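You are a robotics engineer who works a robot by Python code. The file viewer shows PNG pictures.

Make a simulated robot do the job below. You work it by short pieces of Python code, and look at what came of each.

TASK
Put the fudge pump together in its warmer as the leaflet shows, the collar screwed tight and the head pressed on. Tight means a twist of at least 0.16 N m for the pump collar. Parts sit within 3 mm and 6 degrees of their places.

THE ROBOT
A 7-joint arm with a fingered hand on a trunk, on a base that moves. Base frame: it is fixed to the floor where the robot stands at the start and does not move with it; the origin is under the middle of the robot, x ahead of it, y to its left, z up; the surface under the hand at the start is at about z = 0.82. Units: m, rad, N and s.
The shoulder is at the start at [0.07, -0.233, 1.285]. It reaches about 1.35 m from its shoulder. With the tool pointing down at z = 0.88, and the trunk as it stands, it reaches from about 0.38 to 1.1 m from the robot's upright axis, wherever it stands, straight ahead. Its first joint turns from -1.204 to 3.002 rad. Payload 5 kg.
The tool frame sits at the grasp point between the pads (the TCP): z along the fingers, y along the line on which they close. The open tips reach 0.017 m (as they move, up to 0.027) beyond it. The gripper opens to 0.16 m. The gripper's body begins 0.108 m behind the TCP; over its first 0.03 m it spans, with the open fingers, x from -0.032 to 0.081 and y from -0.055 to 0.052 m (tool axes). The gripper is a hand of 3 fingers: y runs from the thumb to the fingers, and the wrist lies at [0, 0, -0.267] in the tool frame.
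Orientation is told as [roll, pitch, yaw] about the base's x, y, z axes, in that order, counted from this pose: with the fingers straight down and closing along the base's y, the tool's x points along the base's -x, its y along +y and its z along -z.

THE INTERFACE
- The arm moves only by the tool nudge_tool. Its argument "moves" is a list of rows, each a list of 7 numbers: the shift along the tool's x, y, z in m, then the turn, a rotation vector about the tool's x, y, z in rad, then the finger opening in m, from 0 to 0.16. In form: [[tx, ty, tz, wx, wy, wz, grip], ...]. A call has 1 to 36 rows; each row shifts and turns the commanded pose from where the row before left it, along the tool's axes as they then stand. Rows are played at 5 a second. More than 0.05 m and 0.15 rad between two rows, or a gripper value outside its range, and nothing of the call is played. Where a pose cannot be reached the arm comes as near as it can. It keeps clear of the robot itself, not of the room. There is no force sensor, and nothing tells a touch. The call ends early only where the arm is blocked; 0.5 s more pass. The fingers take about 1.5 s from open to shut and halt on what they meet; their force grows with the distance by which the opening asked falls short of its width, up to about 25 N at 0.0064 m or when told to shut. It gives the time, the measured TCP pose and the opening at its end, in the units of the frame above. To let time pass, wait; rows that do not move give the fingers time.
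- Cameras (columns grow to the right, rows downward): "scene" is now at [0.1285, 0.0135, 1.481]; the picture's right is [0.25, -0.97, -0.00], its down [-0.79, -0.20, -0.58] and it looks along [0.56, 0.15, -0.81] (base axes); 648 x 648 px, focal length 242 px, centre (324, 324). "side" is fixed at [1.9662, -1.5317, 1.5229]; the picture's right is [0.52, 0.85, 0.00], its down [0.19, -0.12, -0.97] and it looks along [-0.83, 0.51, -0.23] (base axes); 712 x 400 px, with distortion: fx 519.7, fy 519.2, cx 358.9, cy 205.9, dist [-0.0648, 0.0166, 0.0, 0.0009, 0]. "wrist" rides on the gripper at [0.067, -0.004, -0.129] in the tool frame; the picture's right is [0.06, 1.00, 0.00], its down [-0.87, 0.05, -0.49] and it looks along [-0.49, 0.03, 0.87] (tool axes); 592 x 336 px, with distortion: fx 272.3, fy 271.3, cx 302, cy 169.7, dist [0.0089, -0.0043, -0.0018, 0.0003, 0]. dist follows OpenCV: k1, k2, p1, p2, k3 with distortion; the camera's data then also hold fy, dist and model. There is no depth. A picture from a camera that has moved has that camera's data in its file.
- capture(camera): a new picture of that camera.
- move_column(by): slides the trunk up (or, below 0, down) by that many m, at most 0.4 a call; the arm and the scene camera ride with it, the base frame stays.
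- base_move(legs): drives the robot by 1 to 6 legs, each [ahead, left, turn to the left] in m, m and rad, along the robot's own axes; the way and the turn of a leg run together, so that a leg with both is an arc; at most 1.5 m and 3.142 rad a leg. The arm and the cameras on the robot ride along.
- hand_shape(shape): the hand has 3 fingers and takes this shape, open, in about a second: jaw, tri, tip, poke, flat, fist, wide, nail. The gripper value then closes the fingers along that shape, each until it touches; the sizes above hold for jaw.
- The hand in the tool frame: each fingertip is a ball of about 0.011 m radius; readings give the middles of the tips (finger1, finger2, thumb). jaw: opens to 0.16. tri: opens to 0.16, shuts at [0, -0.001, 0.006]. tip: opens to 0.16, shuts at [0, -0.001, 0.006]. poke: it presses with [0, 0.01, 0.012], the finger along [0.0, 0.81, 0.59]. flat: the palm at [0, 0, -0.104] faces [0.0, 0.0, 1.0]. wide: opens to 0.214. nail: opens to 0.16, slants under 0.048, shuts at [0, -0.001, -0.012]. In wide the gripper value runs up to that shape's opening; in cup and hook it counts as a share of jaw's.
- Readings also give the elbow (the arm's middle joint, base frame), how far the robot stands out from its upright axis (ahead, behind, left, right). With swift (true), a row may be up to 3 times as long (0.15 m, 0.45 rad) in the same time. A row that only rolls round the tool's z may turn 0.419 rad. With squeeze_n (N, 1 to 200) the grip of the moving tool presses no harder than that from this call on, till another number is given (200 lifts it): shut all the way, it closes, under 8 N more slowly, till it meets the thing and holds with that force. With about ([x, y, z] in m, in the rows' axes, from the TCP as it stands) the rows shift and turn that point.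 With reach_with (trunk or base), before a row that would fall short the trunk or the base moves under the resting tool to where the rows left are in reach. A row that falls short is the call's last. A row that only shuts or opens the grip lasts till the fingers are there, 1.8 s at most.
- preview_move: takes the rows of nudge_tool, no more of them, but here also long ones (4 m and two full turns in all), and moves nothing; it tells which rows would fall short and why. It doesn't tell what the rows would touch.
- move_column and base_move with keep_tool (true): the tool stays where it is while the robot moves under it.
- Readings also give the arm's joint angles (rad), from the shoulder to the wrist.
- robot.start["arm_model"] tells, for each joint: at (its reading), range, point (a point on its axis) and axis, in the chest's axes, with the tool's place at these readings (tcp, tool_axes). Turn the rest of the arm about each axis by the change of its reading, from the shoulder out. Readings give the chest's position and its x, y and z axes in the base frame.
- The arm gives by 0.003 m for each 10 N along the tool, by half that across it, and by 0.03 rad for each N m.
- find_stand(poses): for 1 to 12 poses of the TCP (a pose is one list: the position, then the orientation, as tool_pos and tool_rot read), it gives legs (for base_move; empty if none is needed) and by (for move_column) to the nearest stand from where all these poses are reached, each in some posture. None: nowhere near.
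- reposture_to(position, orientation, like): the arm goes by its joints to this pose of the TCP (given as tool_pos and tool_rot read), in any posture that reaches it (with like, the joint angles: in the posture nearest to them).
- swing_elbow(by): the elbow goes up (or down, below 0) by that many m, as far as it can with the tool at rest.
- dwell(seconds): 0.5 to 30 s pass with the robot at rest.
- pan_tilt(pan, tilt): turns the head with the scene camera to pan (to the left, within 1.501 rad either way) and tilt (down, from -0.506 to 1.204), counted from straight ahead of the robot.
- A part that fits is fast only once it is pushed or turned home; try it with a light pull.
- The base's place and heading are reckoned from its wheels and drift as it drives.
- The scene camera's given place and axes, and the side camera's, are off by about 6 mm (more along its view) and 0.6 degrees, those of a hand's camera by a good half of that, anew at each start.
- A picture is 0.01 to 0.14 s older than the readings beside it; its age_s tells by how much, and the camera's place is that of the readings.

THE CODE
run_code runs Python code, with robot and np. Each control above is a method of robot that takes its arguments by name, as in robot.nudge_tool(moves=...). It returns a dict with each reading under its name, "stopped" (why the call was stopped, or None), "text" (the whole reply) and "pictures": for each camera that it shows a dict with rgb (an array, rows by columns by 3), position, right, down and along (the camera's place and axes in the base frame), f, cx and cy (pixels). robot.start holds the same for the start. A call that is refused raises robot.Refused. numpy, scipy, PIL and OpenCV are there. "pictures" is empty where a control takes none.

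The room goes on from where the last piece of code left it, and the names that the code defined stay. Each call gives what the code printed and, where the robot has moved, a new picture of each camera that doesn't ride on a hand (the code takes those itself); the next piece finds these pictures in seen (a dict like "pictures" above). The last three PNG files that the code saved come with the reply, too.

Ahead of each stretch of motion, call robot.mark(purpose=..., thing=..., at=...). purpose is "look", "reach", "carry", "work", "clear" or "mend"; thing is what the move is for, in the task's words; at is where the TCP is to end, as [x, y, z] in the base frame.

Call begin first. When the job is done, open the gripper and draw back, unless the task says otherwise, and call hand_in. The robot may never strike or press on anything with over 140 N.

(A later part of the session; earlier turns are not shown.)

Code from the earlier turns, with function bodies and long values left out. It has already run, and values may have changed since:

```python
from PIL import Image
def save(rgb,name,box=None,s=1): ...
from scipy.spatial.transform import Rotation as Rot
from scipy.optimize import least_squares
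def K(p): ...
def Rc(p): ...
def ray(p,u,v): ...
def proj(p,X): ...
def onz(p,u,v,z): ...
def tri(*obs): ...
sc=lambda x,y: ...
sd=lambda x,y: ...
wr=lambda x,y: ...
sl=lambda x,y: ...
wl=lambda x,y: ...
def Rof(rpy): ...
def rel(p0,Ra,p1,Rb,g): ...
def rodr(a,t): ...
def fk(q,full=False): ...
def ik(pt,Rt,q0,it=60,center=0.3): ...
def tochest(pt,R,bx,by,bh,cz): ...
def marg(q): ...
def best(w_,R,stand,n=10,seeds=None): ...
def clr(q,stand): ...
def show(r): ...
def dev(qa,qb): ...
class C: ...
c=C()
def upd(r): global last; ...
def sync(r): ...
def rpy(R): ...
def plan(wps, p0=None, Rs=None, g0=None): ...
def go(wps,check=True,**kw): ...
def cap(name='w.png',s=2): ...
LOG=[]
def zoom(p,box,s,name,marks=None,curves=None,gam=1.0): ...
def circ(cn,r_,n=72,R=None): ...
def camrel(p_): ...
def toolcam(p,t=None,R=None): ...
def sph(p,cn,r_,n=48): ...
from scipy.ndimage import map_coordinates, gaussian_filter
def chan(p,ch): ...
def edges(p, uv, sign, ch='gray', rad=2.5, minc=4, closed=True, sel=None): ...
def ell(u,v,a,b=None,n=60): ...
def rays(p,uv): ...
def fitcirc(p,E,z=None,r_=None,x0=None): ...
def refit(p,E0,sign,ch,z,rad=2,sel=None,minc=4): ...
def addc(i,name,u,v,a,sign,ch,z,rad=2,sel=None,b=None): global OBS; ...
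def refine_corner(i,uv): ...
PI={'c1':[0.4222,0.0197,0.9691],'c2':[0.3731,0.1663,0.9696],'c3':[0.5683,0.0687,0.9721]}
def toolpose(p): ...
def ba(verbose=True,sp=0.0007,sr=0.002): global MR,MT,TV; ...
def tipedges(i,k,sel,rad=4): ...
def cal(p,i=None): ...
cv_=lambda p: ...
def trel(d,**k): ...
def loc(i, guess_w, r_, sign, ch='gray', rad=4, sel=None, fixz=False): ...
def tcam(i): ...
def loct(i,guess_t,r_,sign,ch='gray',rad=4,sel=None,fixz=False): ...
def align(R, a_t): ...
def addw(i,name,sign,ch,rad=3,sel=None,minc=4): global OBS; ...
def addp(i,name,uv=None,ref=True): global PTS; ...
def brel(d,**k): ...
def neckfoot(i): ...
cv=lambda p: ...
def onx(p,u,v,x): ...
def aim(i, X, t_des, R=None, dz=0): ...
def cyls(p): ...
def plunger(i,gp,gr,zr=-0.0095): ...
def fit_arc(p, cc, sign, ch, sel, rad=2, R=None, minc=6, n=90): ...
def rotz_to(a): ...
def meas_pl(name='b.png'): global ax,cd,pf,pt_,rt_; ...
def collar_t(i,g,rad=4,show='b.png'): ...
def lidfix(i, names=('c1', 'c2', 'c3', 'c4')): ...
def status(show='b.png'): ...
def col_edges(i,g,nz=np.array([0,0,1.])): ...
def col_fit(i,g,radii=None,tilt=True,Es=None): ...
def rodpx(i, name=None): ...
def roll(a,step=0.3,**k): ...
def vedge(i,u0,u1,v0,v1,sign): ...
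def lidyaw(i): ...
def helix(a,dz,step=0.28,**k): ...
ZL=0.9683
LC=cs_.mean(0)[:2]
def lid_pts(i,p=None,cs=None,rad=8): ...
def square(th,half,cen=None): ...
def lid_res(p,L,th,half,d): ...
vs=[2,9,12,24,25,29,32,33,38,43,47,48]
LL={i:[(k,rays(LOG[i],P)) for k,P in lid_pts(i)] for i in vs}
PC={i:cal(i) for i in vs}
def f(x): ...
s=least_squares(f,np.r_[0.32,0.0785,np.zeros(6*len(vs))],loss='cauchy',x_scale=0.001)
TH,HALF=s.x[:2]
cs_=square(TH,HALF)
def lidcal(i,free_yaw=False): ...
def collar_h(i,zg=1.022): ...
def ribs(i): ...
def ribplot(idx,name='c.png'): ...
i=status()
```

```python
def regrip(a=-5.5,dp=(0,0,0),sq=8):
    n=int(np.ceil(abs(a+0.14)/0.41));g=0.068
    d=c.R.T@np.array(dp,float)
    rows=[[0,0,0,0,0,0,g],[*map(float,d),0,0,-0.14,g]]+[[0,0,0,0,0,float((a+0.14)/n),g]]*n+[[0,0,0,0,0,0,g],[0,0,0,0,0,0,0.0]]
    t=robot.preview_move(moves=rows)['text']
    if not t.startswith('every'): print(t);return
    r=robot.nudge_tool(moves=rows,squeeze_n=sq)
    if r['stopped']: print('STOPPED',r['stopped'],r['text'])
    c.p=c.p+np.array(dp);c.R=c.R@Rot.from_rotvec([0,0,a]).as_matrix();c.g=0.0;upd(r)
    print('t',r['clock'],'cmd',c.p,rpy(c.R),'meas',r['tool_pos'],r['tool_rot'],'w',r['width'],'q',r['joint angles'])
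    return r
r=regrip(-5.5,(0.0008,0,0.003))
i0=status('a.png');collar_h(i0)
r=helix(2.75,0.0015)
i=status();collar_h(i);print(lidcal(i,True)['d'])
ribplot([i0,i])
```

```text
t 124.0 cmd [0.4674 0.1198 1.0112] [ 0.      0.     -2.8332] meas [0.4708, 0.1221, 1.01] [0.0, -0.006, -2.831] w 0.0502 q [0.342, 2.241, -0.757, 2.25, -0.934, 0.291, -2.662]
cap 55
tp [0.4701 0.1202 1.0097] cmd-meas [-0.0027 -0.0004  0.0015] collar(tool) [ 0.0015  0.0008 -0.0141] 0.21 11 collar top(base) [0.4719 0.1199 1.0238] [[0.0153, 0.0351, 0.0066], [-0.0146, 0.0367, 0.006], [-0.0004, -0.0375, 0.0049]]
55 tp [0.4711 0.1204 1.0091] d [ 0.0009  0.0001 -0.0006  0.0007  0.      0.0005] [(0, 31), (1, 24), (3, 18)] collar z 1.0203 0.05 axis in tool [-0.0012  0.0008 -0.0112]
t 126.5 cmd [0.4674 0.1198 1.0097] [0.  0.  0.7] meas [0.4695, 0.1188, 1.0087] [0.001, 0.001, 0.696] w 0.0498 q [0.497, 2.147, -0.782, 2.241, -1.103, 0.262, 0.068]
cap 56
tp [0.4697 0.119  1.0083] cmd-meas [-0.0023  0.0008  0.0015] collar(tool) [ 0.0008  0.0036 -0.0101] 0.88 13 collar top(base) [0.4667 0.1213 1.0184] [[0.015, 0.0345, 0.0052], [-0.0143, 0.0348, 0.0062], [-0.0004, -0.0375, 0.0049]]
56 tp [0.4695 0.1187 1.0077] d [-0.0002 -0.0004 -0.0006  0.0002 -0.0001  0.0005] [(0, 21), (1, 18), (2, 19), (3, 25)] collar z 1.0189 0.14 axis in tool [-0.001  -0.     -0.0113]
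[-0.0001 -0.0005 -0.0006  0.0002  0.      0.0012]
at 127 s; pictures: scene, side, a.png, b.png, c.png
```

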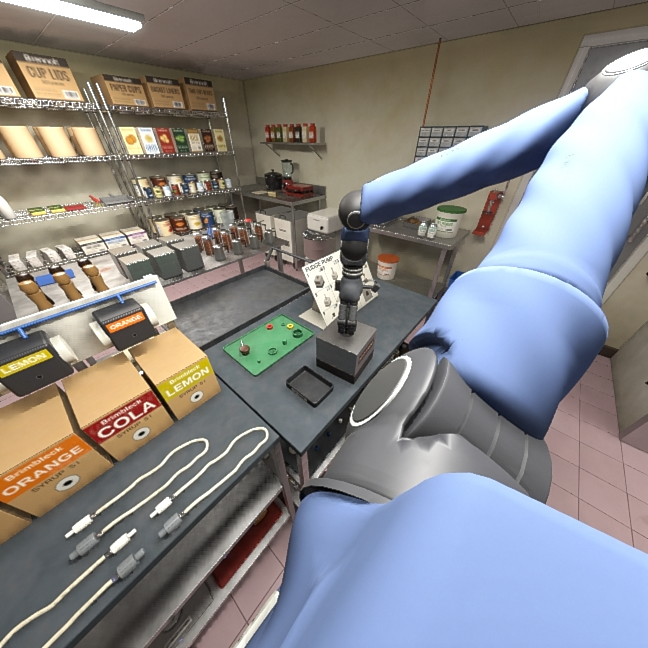

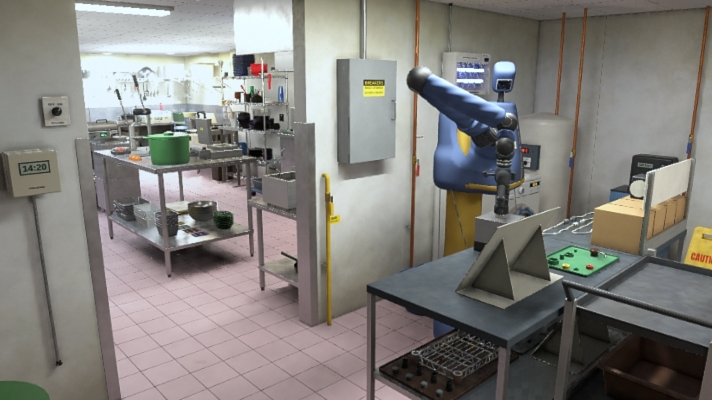

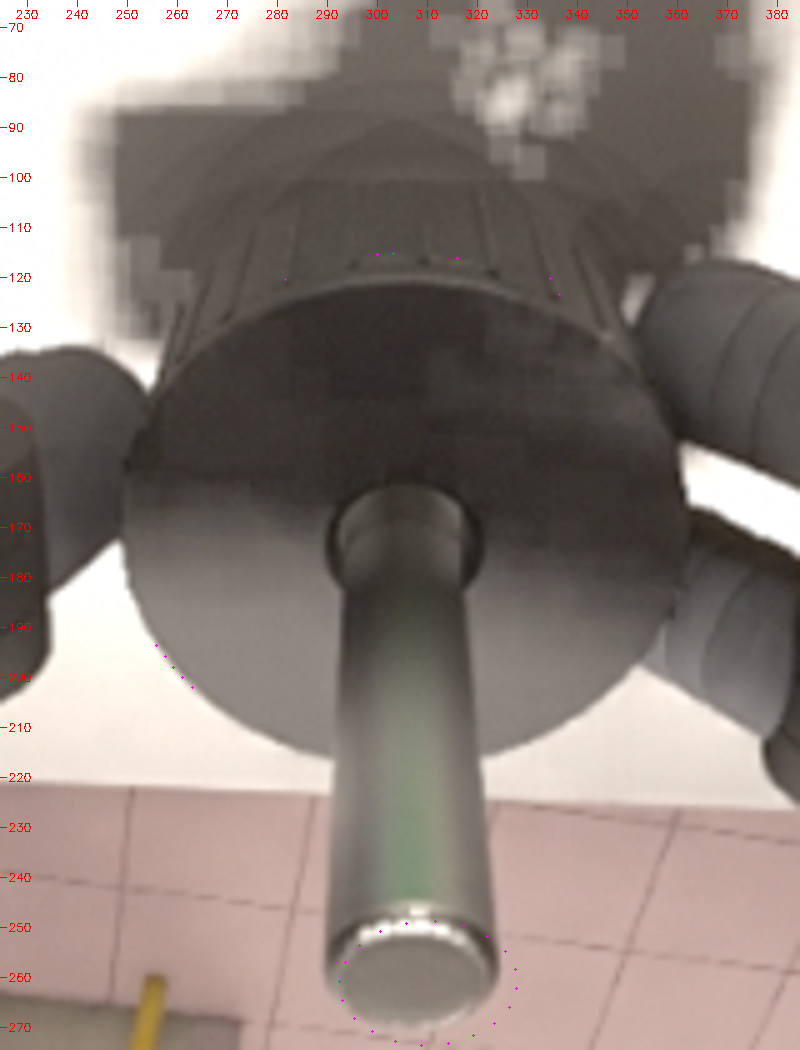

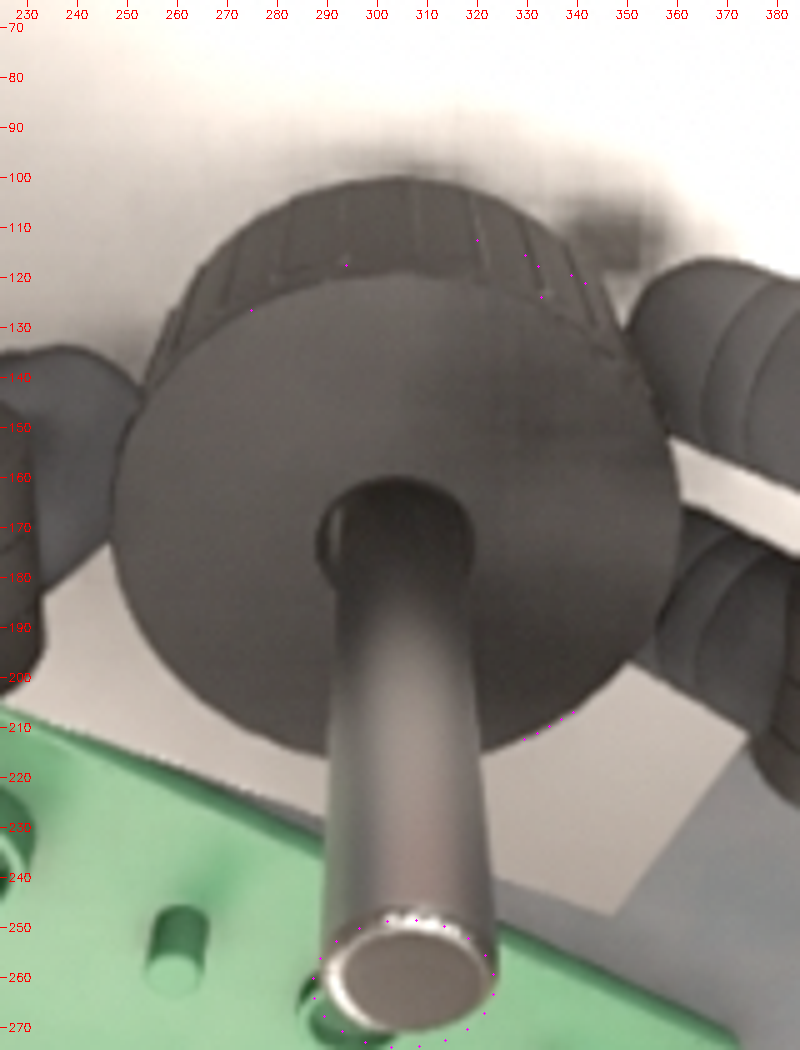

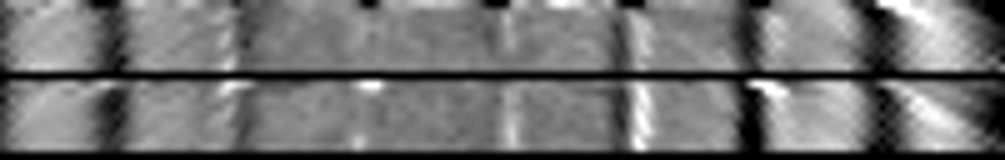

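```python
print(c.p, rpy(c.R), c.g)
```

```text
[0.4674 0.1198 1.0097] [0.  0.  0.7] 0.0
at 127 s; pictures: none, as the robot has not moved
```

```python
robot.mark(purpose='work',thing='pump collar',at=[0.470,0.119,1.007])
helix(2.75,0.0013)
i=status();collar_h(i);print(lidcal(i,True)['d']);ribplot([55,56,i])
```

```text
t 129.2 cmd [0.4674 0.1198 1.0084] [ 0.    0.   -2.05] meas [0.4707, 0.1197, 1.0068] [-0.002, 0.0, -2.049] w 0.0498 q [0.637, 2.073, -0.817, 2.239, -1.234, 0.236, 2.803]
cap 57
tp [0.471  0.1194 1.0063] cmd-meas [-0.0036  0.0004  0.0022] collar(tool) [ 0.0014  0.0015 -0.0123] 0.77 8 collar top(base) [0.473  0.12   1.0186] [[0.015, 0.0345, 0.0052], [-0.0143, 0.0348, 0.0062], [-0.0004, -0.0375, 0.0049]]
57 tp [0.4706 0.1203 1.0068] d [-0.0004  0.0009  0.0005 -0.0002 -0.0001 -0.0001] [(0, 25), (1, 26), (2, 20), (3, 16)] collar z 1.0179 0.07 axis in tool [-0.0011  0.0001 -0.0111]
[-0.0004  0.0009  0.0006 -0.0002 -0.0001 -0.0001]
at 129 s; pictures: scene, side, b.png, c.png
```

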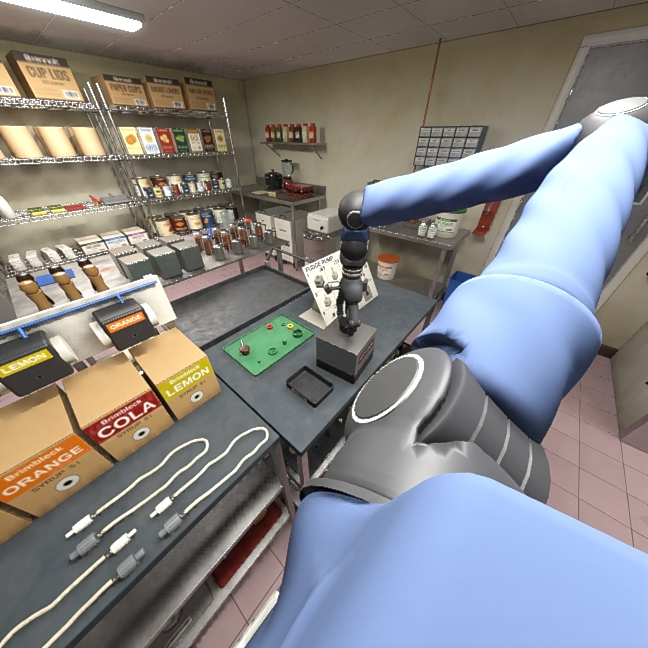

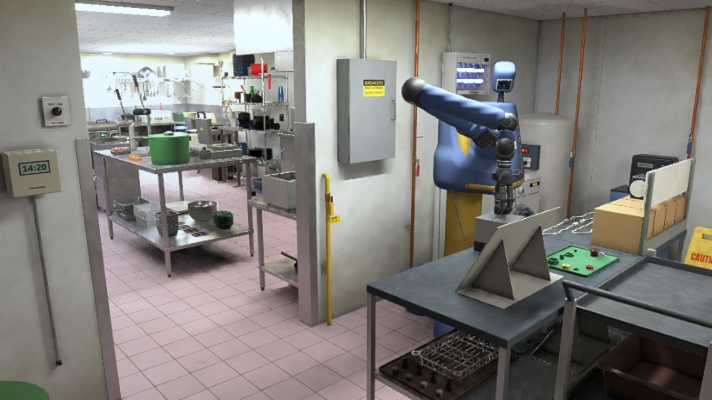

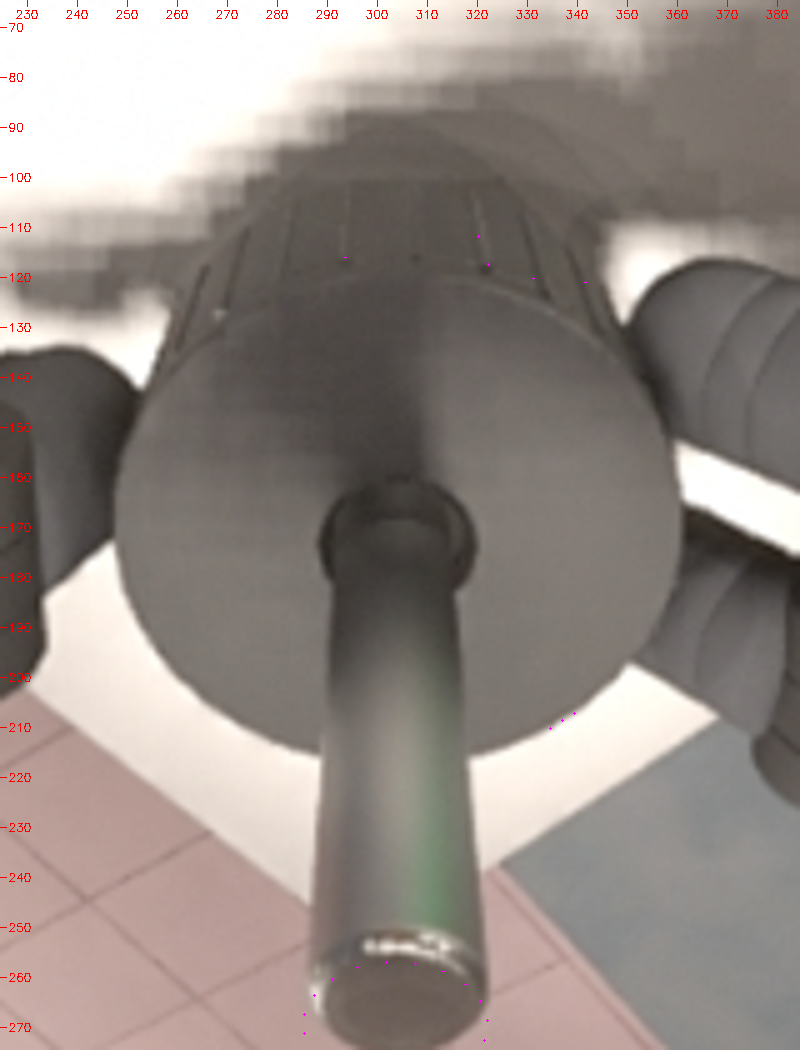

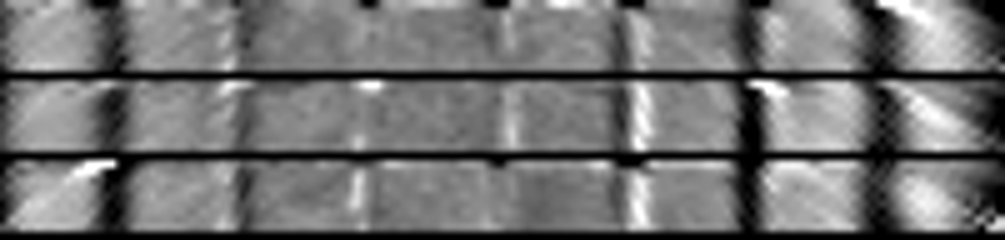

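```python
regrip(-5.5,(0,0,0))
i=status(None);collar_h(i);i3=i
helix(2.75,0.0013)
i=status();collar_h(i);print(lidcal(i,True)['d']);ribplot([i3,i])
```

```text
t 135.2 cmd [0.4674 0.1198 1.0084] [ 0.      0.     -2.8332] meas [0.4716, 0.1187, 1.0061] [-0.002, -0.003, -2.83] w 0.0501 q [0.346, 2.236, -0.768, 2.25, -0.929, 0.281, -2.665]
cap 58
tp [0.4699 0.1187 1.0056] cmd-meas [-0.0025  0.0011  0.0028] collar(tool) [ 0.0003  0.0009 -0.0135] 0.48 12 collar top(base) [0.4705 0.1179 1.0191] [[0.0158, 0.0343, 0.0058], [-0.0152, 0.035, 0.0065], [-0.0004, -0.0375, 0.0049]]
58 tp [0.4702 0.1196 1.0054] d [ 0.0003  0.0009 -0.0002  0.0003 -0.      0.0002] [(0, 31), (1, 23), (3, 18)] collar z 1.0177 0.1 axis in tool [-0.0001  0.0003 -0.0123]
t 137.9 cmd [0.4674 0.1198 1.0071] [0.  0.  0.7] meas [0.4707, 0.1188, 1.0054] [-0.003, -0.001, 0.7] w 0.0495 q [0.508, 2.138, -0.789, 2.244, -1.107, 0.25, 0.068]
cap 59
tp [0.4705 0.1193 1.0051] cmd-meas [-0.0031  0.0006  0.0021] collar(tool) [-0.0009  0.001  -0.0102] 0.88 17 collar top(base) [0.4706 0.1206 1.0153] [[0.0158, 0.0343, 0.0058], [-0.0152, 0.035, 0.0065], [-0.0004, -0.0375, 0.0049]]
59 tp [0.4701 0.119  1.0044] d [-0.0004 -0.0002 -0.0007  0.0001  0.0002  0.0002] [(0, 20), (1, 19), (2, 20), (3, 25)] collar z 1.0165 0.07 axis in tool [-0.0003  0.0001 -0.0122]
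[-0.0003 -0.0003 -0.0007  0.0001  0.0003  0.0005]
at 138 s; pictures: scene, side, b.png, c.png
```

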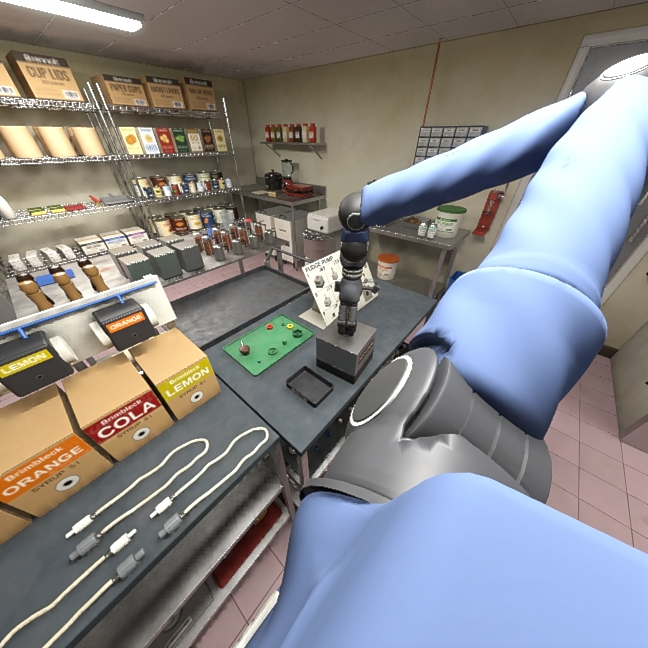

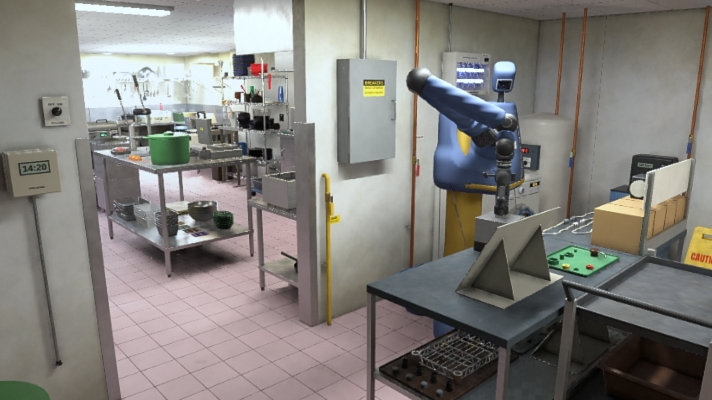

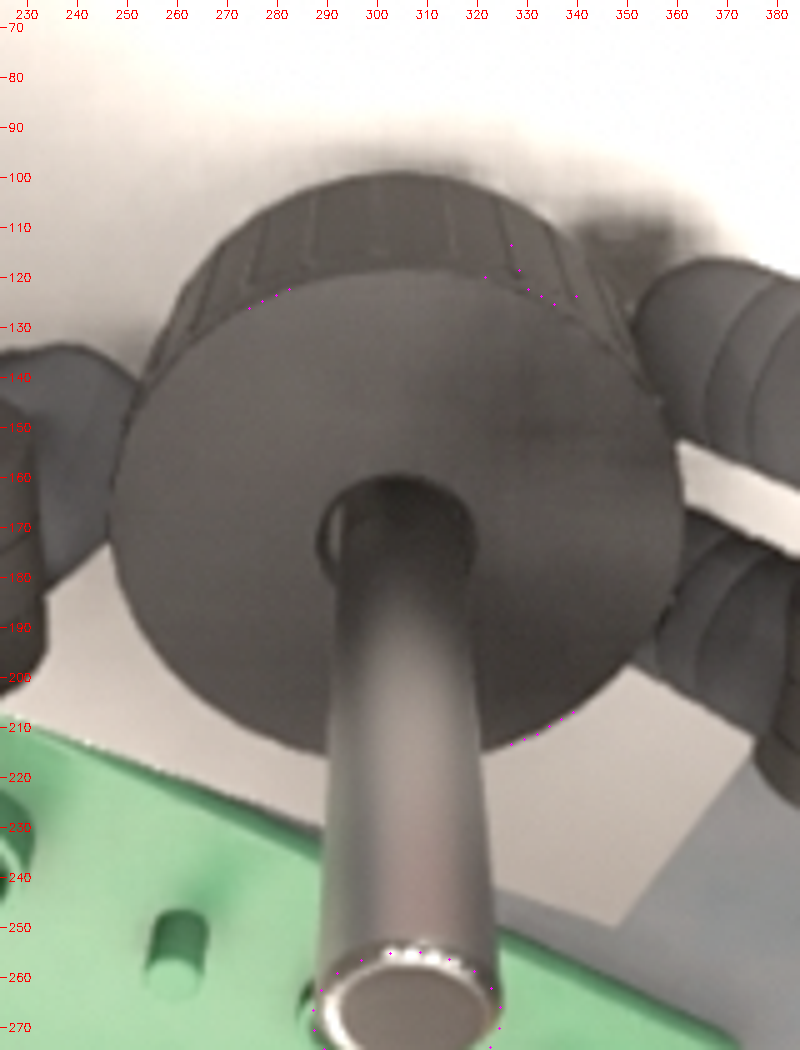

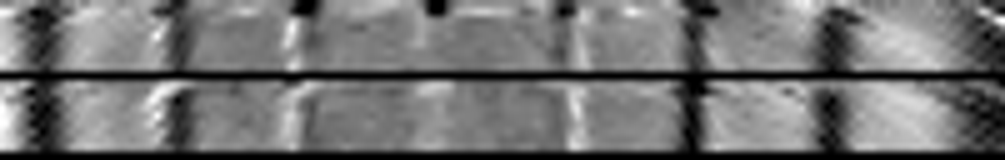

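```python
helix(2.75,0.0013)
i=status();collar_h(i);print(lidcal(i,True)['d']);ribplot([58,59,i])
```

```text
t 140.5 cmd [0.4674 0.1198 1.0058] [ 0.    0.   -2.05] meas [0.4706, 0.1185, 1.0036] [-0.002, -0.007, -2.043] w 0.0494 q [0.625, 2.07, -0.815, 2.238, -1.232, 0.229, 2.801]
cap 60
tp [0.4707 0.1181 1.0034] cmd-meas [-0.0033  0.0017  0.0025] collar(tool) [ 0.0023 -0.0025 -0.0162] 0.69 13 collar top(base) [0.4696 0.1214 1.0195] [[0.0144, 0.0346, 0.0059], [-0.0148, 0.0341, 0.0062], [0.0003, -0.0377, 0.0051]]
60 tp [0.4706 0.1194 1.0034] d [-0.      0.0014  0.     -0.0004 -0.     -0.0004] [(0, 24), (1, 25), (2, 21), (3, 14)] collar z 1.0152 0.05 axis in tool [-0.0004 -0.0003 -0.0118]
[ 0.      0.0013  0.     -0.0003  0.     -0.0009]
at 140 s; pictures: scene, side, b.png, c.png
```

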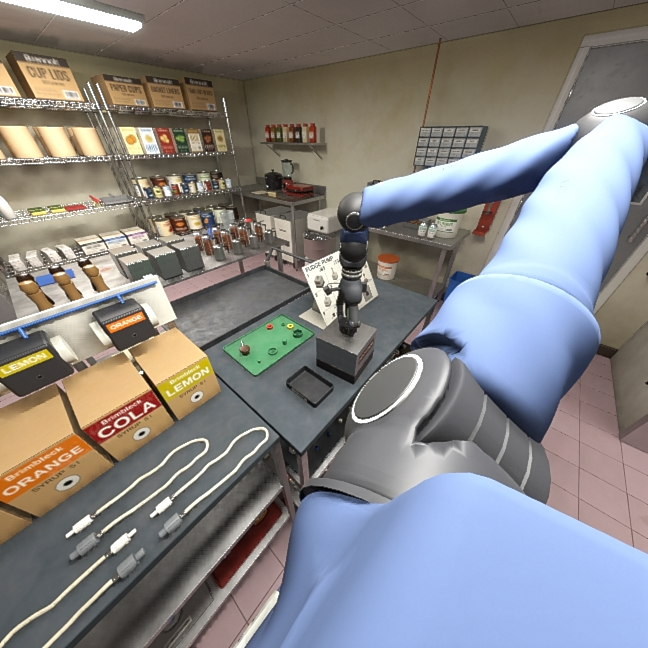

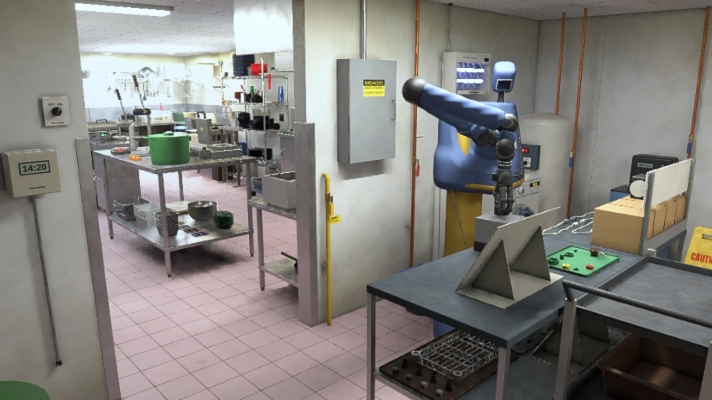

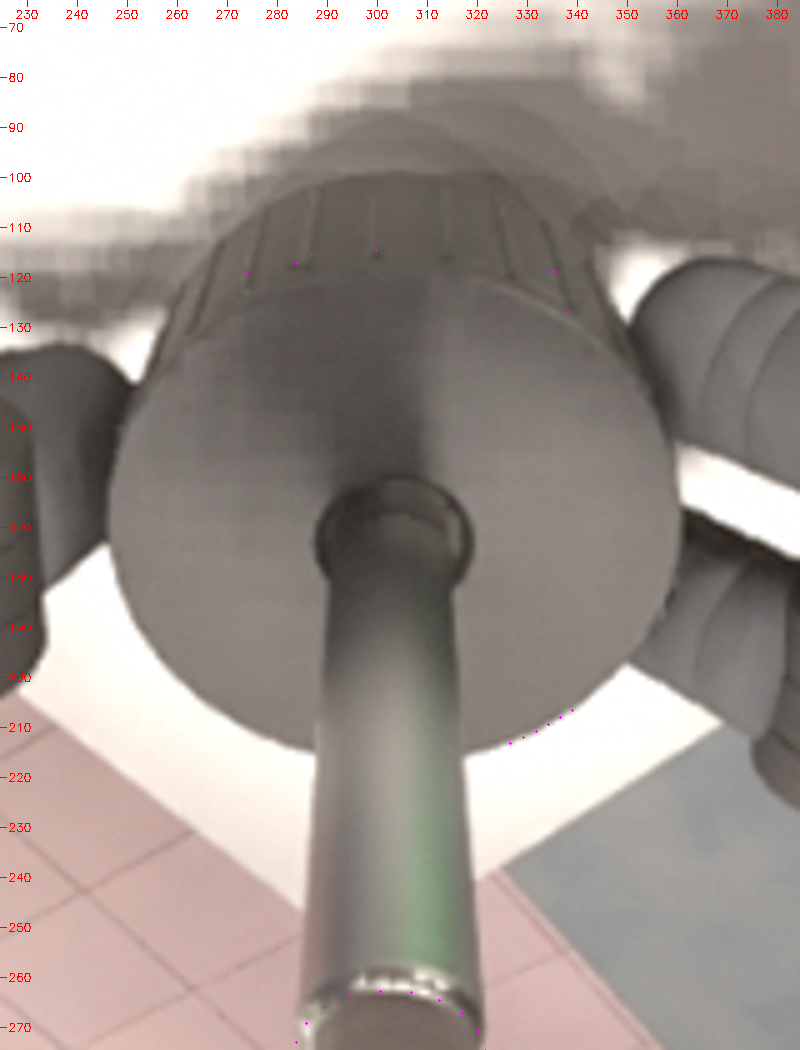

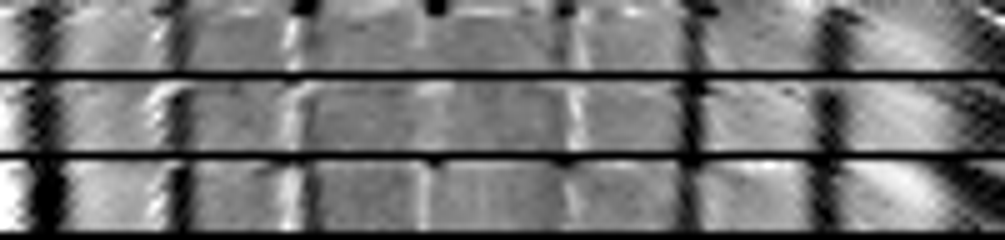

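```python
regrip(-5.5,(0,0,0))
i=status(None);collar_h(i);i4=i
helix(1.8,0.0008)
i=status();collar_h(i);print(lidcal(i,True)['d']);ribplot([i4,i])
```

```text
t 146.4 cmd [0.4674 0.1198 1.0058] [ 0.      0.     -2.8332] meas [0.47, 0.1209, 1.0025] [0.002, -0.005, -2.826] w 0.0498 q [0.346, 2.229, -0.766, 2.25, -0.939, 0.276, -2.665]
cap 61
tp [0.4698 0.1192 1.0025] cmd-meas [-0.0024  0.0007  0.0034] collar(tool) [-0.016   0.0024  0.0409] 0.13 5 collar top(base) [0.4551 0.1117 0.9617] [[0.0154, 0.0346, 0.0056], [-0.0147, 0.0354, 0.0081], [-0.0005, -0.0371, 0.0049]]
61 tp [0.4707 0.1194 1.0022] d [ 0.0009  0.0002 -0.0003  0.0005  0.      0.0002] [(0, 33), (1, 24), (3, 17)] collar z 1.0151 0.07 axis in tool [-0.0005  0.0001 -0.0129]
t 148.2 cmd [0.4674 0.1198 1.005 ] [0.   0.   1.65] meas [0.4715, 0.1199, 1.0035] [0.004, -0.003, 1.652] w 0.0487 q [0.45, 2.166, -0.778, 2.243, -1.052, 0.264, -0.881]
cap 62
tp [0.4712 0.1193 1.0023] cmd-meas [-0.0038  0.0005  0.0028] collar(tool) [ 0.0393 -0.0044 -0.1308] 0.0 6 collar top(base) [0.4794 0.0801 1.1329] [[0.0151, 0.0346, 0.0067], [-0.0147, 0.0354, 0.0081], [-0.0005, -0.0371, 0.0049]]
62 tp [0.4706 0.1187 1.0018] d [-0.0006 -0.0009 -0.0006  0.002  -0.0005  0.0008] [(0, 18), (1, 25), (2, 26), (3, 12)] collar z 1.0141 0.06 axis in tool [-0.0007  0.0003 -0.0123]
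[-0.0005 -0.0011 -0.0007  0.0028 -0.0003  0.0021]
at 148 s; pictures: scene, side, b.png, c.png
```

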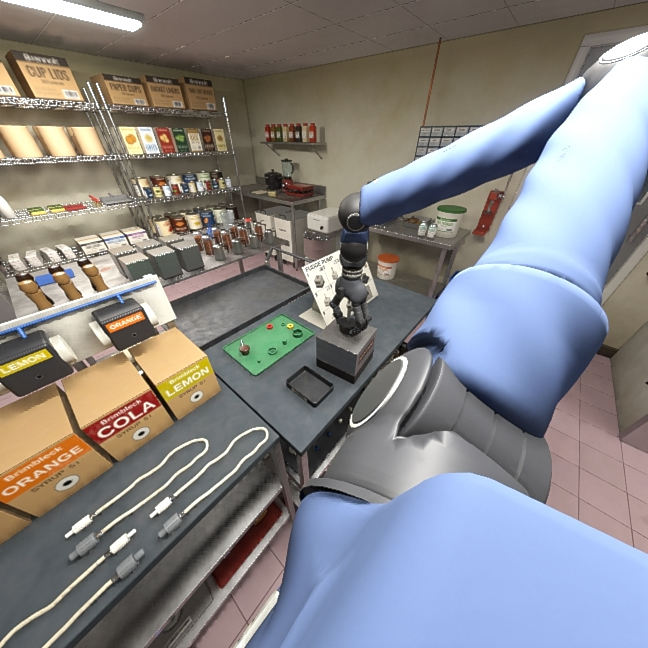

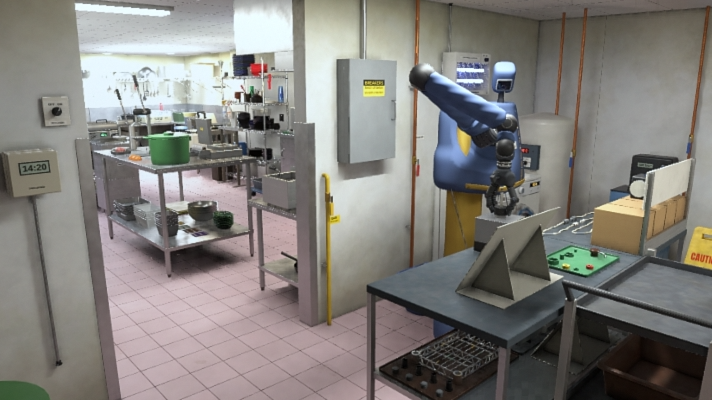

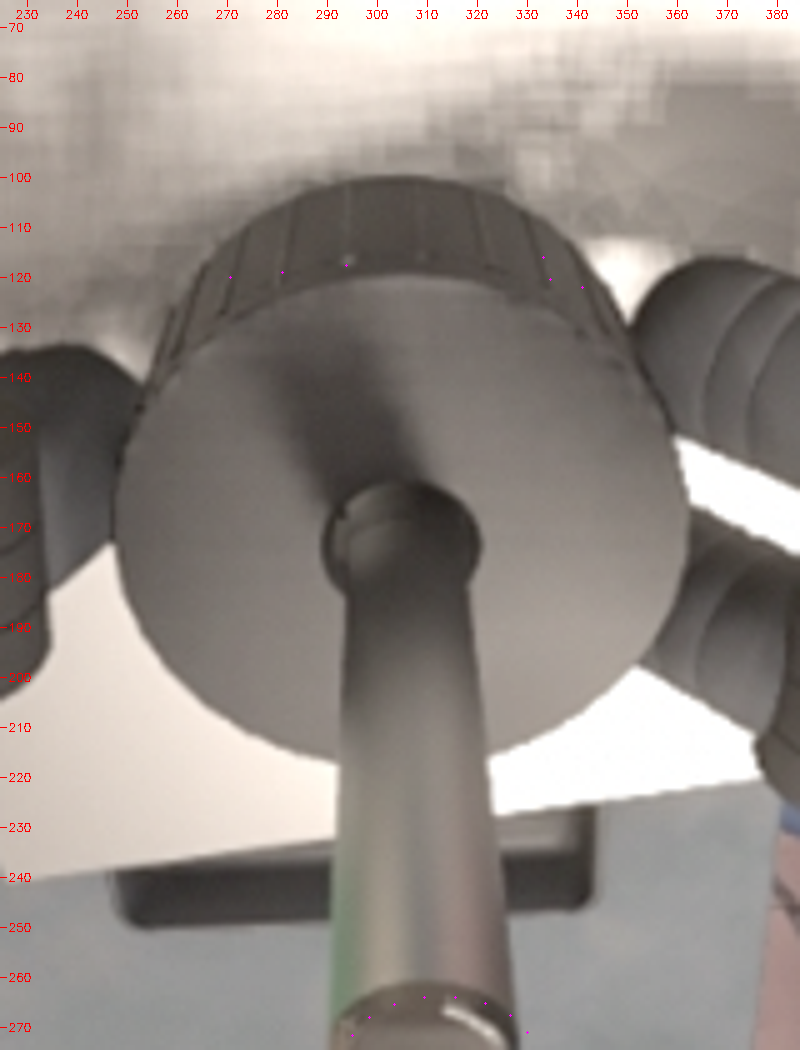

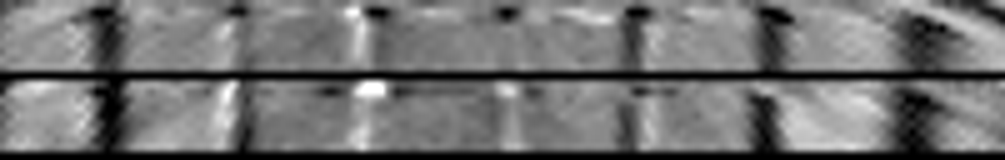

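```python
helix(1.8,0.0008)
i=status();collar_h(i);print(lidcal(i,True)['d']);ribplot([61,62,i])
```

```text
t 150.0 cmd [0.4674 0.1198 1.0042] [ 0.    0.   -0.15] meas [0.4703, 0.118, 1.0031] [0.0, -0.001, -0.134] w 0.0481 q [0.543, 2.117, -0.799, 2.243, -1.143, 0.243, 0.899]
cap 63
tp [0.4706 0.1185 1.003 ] cmd-meas [-0.0032  0.0013  0.0013] collar(tool) [-0.0001  0.0027 -0.0096] 0.88 9 collar top(base) [0.4711 0.1212 1.0125] [[0.0159, 0.0347, 0.0052], [-0.0147, 0.0354, 0.0081], [0.0001, -0.038, 0.0048]]
63 tp [0.4695 0.1195 1.002 ] d [-0.001   0.0009 -0.0008 -0.0002  0.0013  0.0006] [(0, 19), (1, 19), (2, 13), (3, 17)] collar z 1.0145 0.08 axis in tool [-0.0008 -0.0001 -0.0124]
[-0.0011  0.0008 -0.0009 -0.0001  0.0009  0.0021]
at 150 s; pictures: scene, side, b.png, c.png
```

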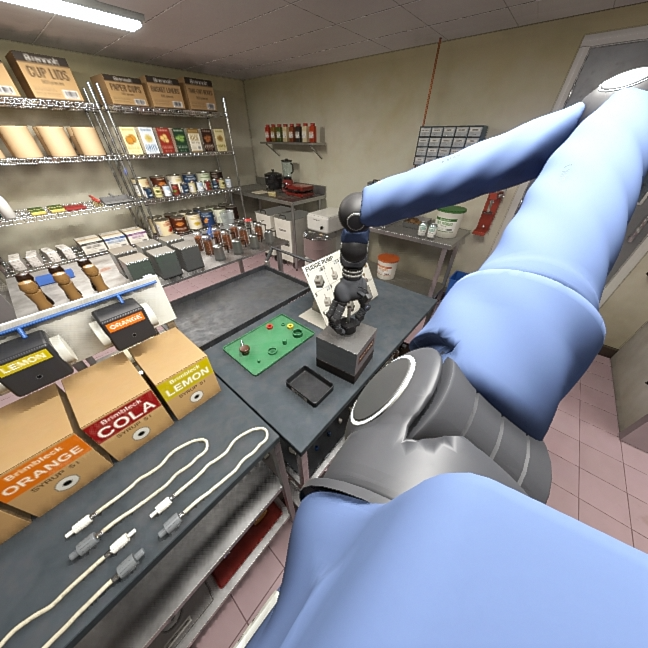

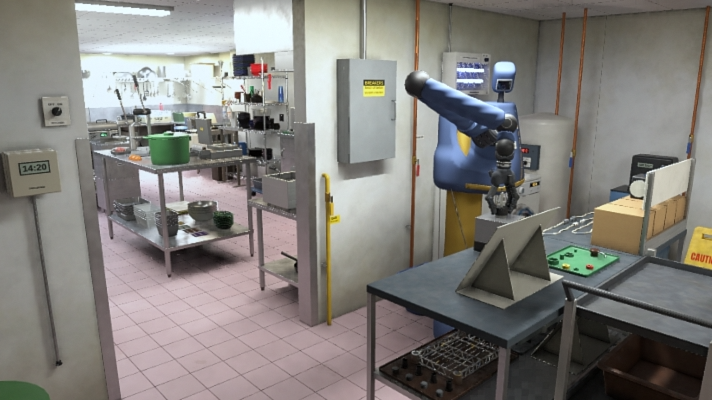

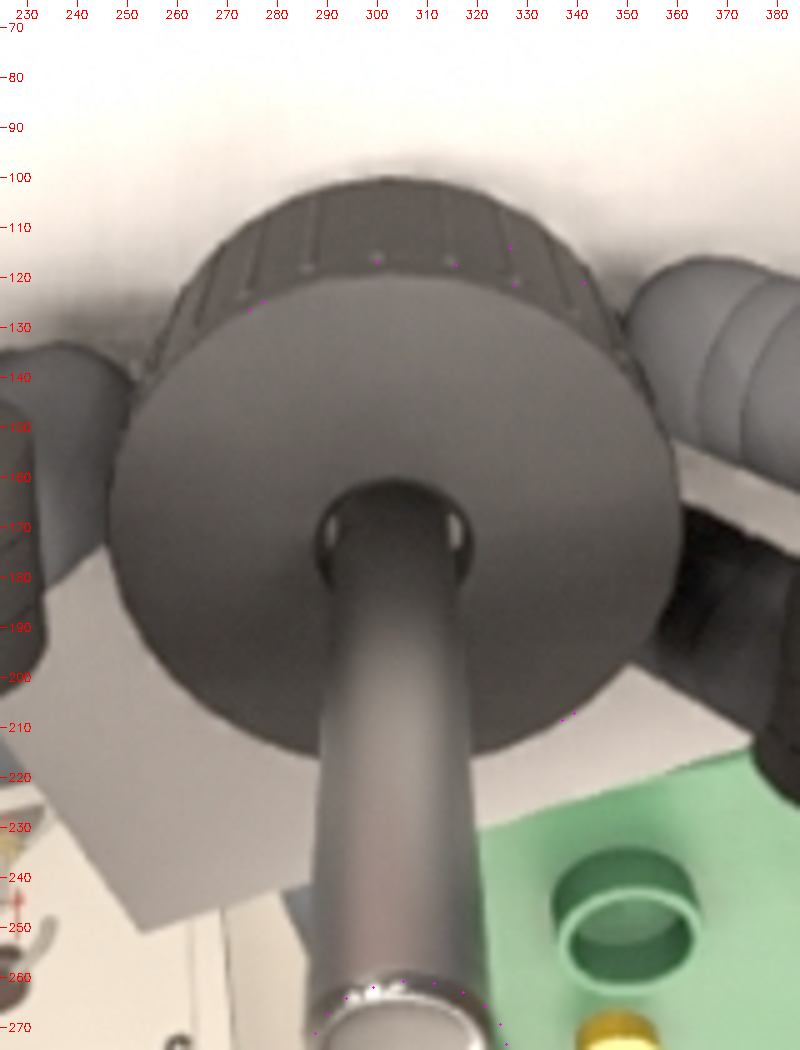

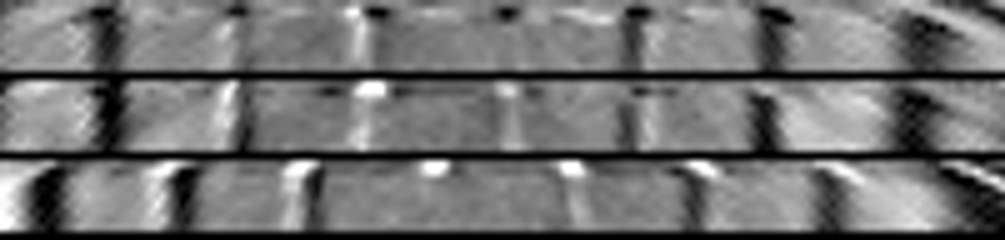

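```python
for j in range(53,64):
    try:
        p=lidcal(j,True)
        dr=Rot.from_matrix(LOG[j]['cR'].T@p['tR']).as_rotvec()
        dr0=Rot.from_matrix(LOG[j]['cR'].T@cal(j)['tR']).as_rotvec()
        print(j,np.round(rpy(LOG[j]['cR']),3),'lid-based',np.round(dr,4),'joint-based',np.round(dr0,4),LOG[j]['r']['joint angles'][-1],LOG[j]['r']['width'])
    except Exception as e: print(j,e)
print(lidyaw(63))
```

```text
53 [ 0.    0.   -0.05] lid-based [ 0.006  -0.      0.0013] joint-based [ 0.0061 -0.0001  0.0013] 0.819 0.0501
54 [ 0.    0.   -2.05] lid-based [-0.0021 -0.0078 -0.0006] joint-based [-0.002  -0.0078 -0.0007] 2.805 0.0496
55 [ 0.     0.    -2.833] lid-based [ 0.0006 -0.0061 -0.0043] joint-based [ 0.0002 -0.0062 -0.0029] -2.662 0.0502
56 [0.  0.  0.7] lid-based [-0.0025  0.0003  0.0005] joint-based [-0.0023  0.0004  0.0017] 0.068 0.0498
57 [ 0.    0.   -2.05] lid-based [ 0.0009 -0.0006 -0.0006] joint-based [ 0.001  -0.0004 -0.0008] 2.803 0.0498
58 [ 0.     0.    -2.833] lid-based [ 0.0015 -0.003  -0.0049] joint-based [ 0.0012 -0.0031 -0.0044] -2.665 0.0501
59 [0.  0.  0.7] lid-based [ 0.0011 -0.0016 -0.0018] joint-based [ 0.0014 -0.0018 -0.0014] 0.068 0.0495
60 [ 0.    0.   -2.05] lid-based [ 0.0018 -0.0078 -0.0055] joint-based [ 0.0019 -0.0075 -0.0064] 2.801 0.0494
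61 [ 0.     0.    -2.833] lid-based [-0.0023 -0.005  -0.0073] joint-based [-0.0026 -0.0052 -0.0066] -2.665 0.0498
62 [0.   0.   1.65] lid-based [-0.004  -0.006  -0.0052] joint-based [-0.0045 -0.0033 -0.0031] -0.881 0.0487
63 [ 0.    0.   -0.15] lid-based [-0.0005 -0.0004 -0.017 ] joint-based [-0.0007 -0.0013 -0.015 ] 0.899 0.0481
[(0.0027, -0.0005, 19), (0.0088, -0.001, 19), (-0.0034, 0.002, 11), (-0.004, 0.0018, 13)]
at 150 s; pictures: none, as the robot has not moved
```

```python
r=robot.nudge_tool(moves=[[0,0,0,0,0,0,0.0],[0,0,0,0,0,0.06,0.0],[0,0,0,0,0,0.06,0.0]],squeeze_n=12)
print(r['stopped']);c.R=c.R@Rot.from_rotvec([0,0,0.12]).as_matrix();upd(r)
i=status();collar_h(i);p=lidcal(i,True);print(p['d']);ribplot([62,63,i])
print(np.round(Rot.from_matrix(LOG[i]['cR'].T@p['tR']).as_rotvec(),4),np.round(Rot.from_matrix(LOG[i]['cR'].T@cal(i)['tR']).as_rotvec(),4),r['joint angles'],r['width'])
```

```text
None
cap 64
tp [0.4696 0.119  1.0021] cmd-meas [-0.0022  0.0008  0.0021] collar(tool) [-0.0027  0.0021 -0.0018] 0.87 8 collar top(base) [0.4727 0.1204 1.0039] [[0.0151, 0.0335, 0.0067], [-0.0148, 0.0349, 0.0064], [0.0001, -0.038, 0.0048]]
64 tp [0.4689 0.1198 1.0018] d [-0.0006  0.0008 -0.0003 -0.0002  0.001   0.0004] [(0, 22), (1, 21), (2, 14), (3, 17)] collar z 1.0143 0.05 axis in tool [-0.0014 -0.0002 -0.0126]
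[-0.0007  0.0007 -0.0003 -0.0002  0.0008  0.0012]
[ 0.0022  0.0034 -0.0223] [ 0.0019  0.0027 -0.0211] [0.546, 2.114, -0.798, 2.243, -1.15, 0.243, 1.012] 0.0484
at 151 s; pictures: scene, side, b.png, c.png
```

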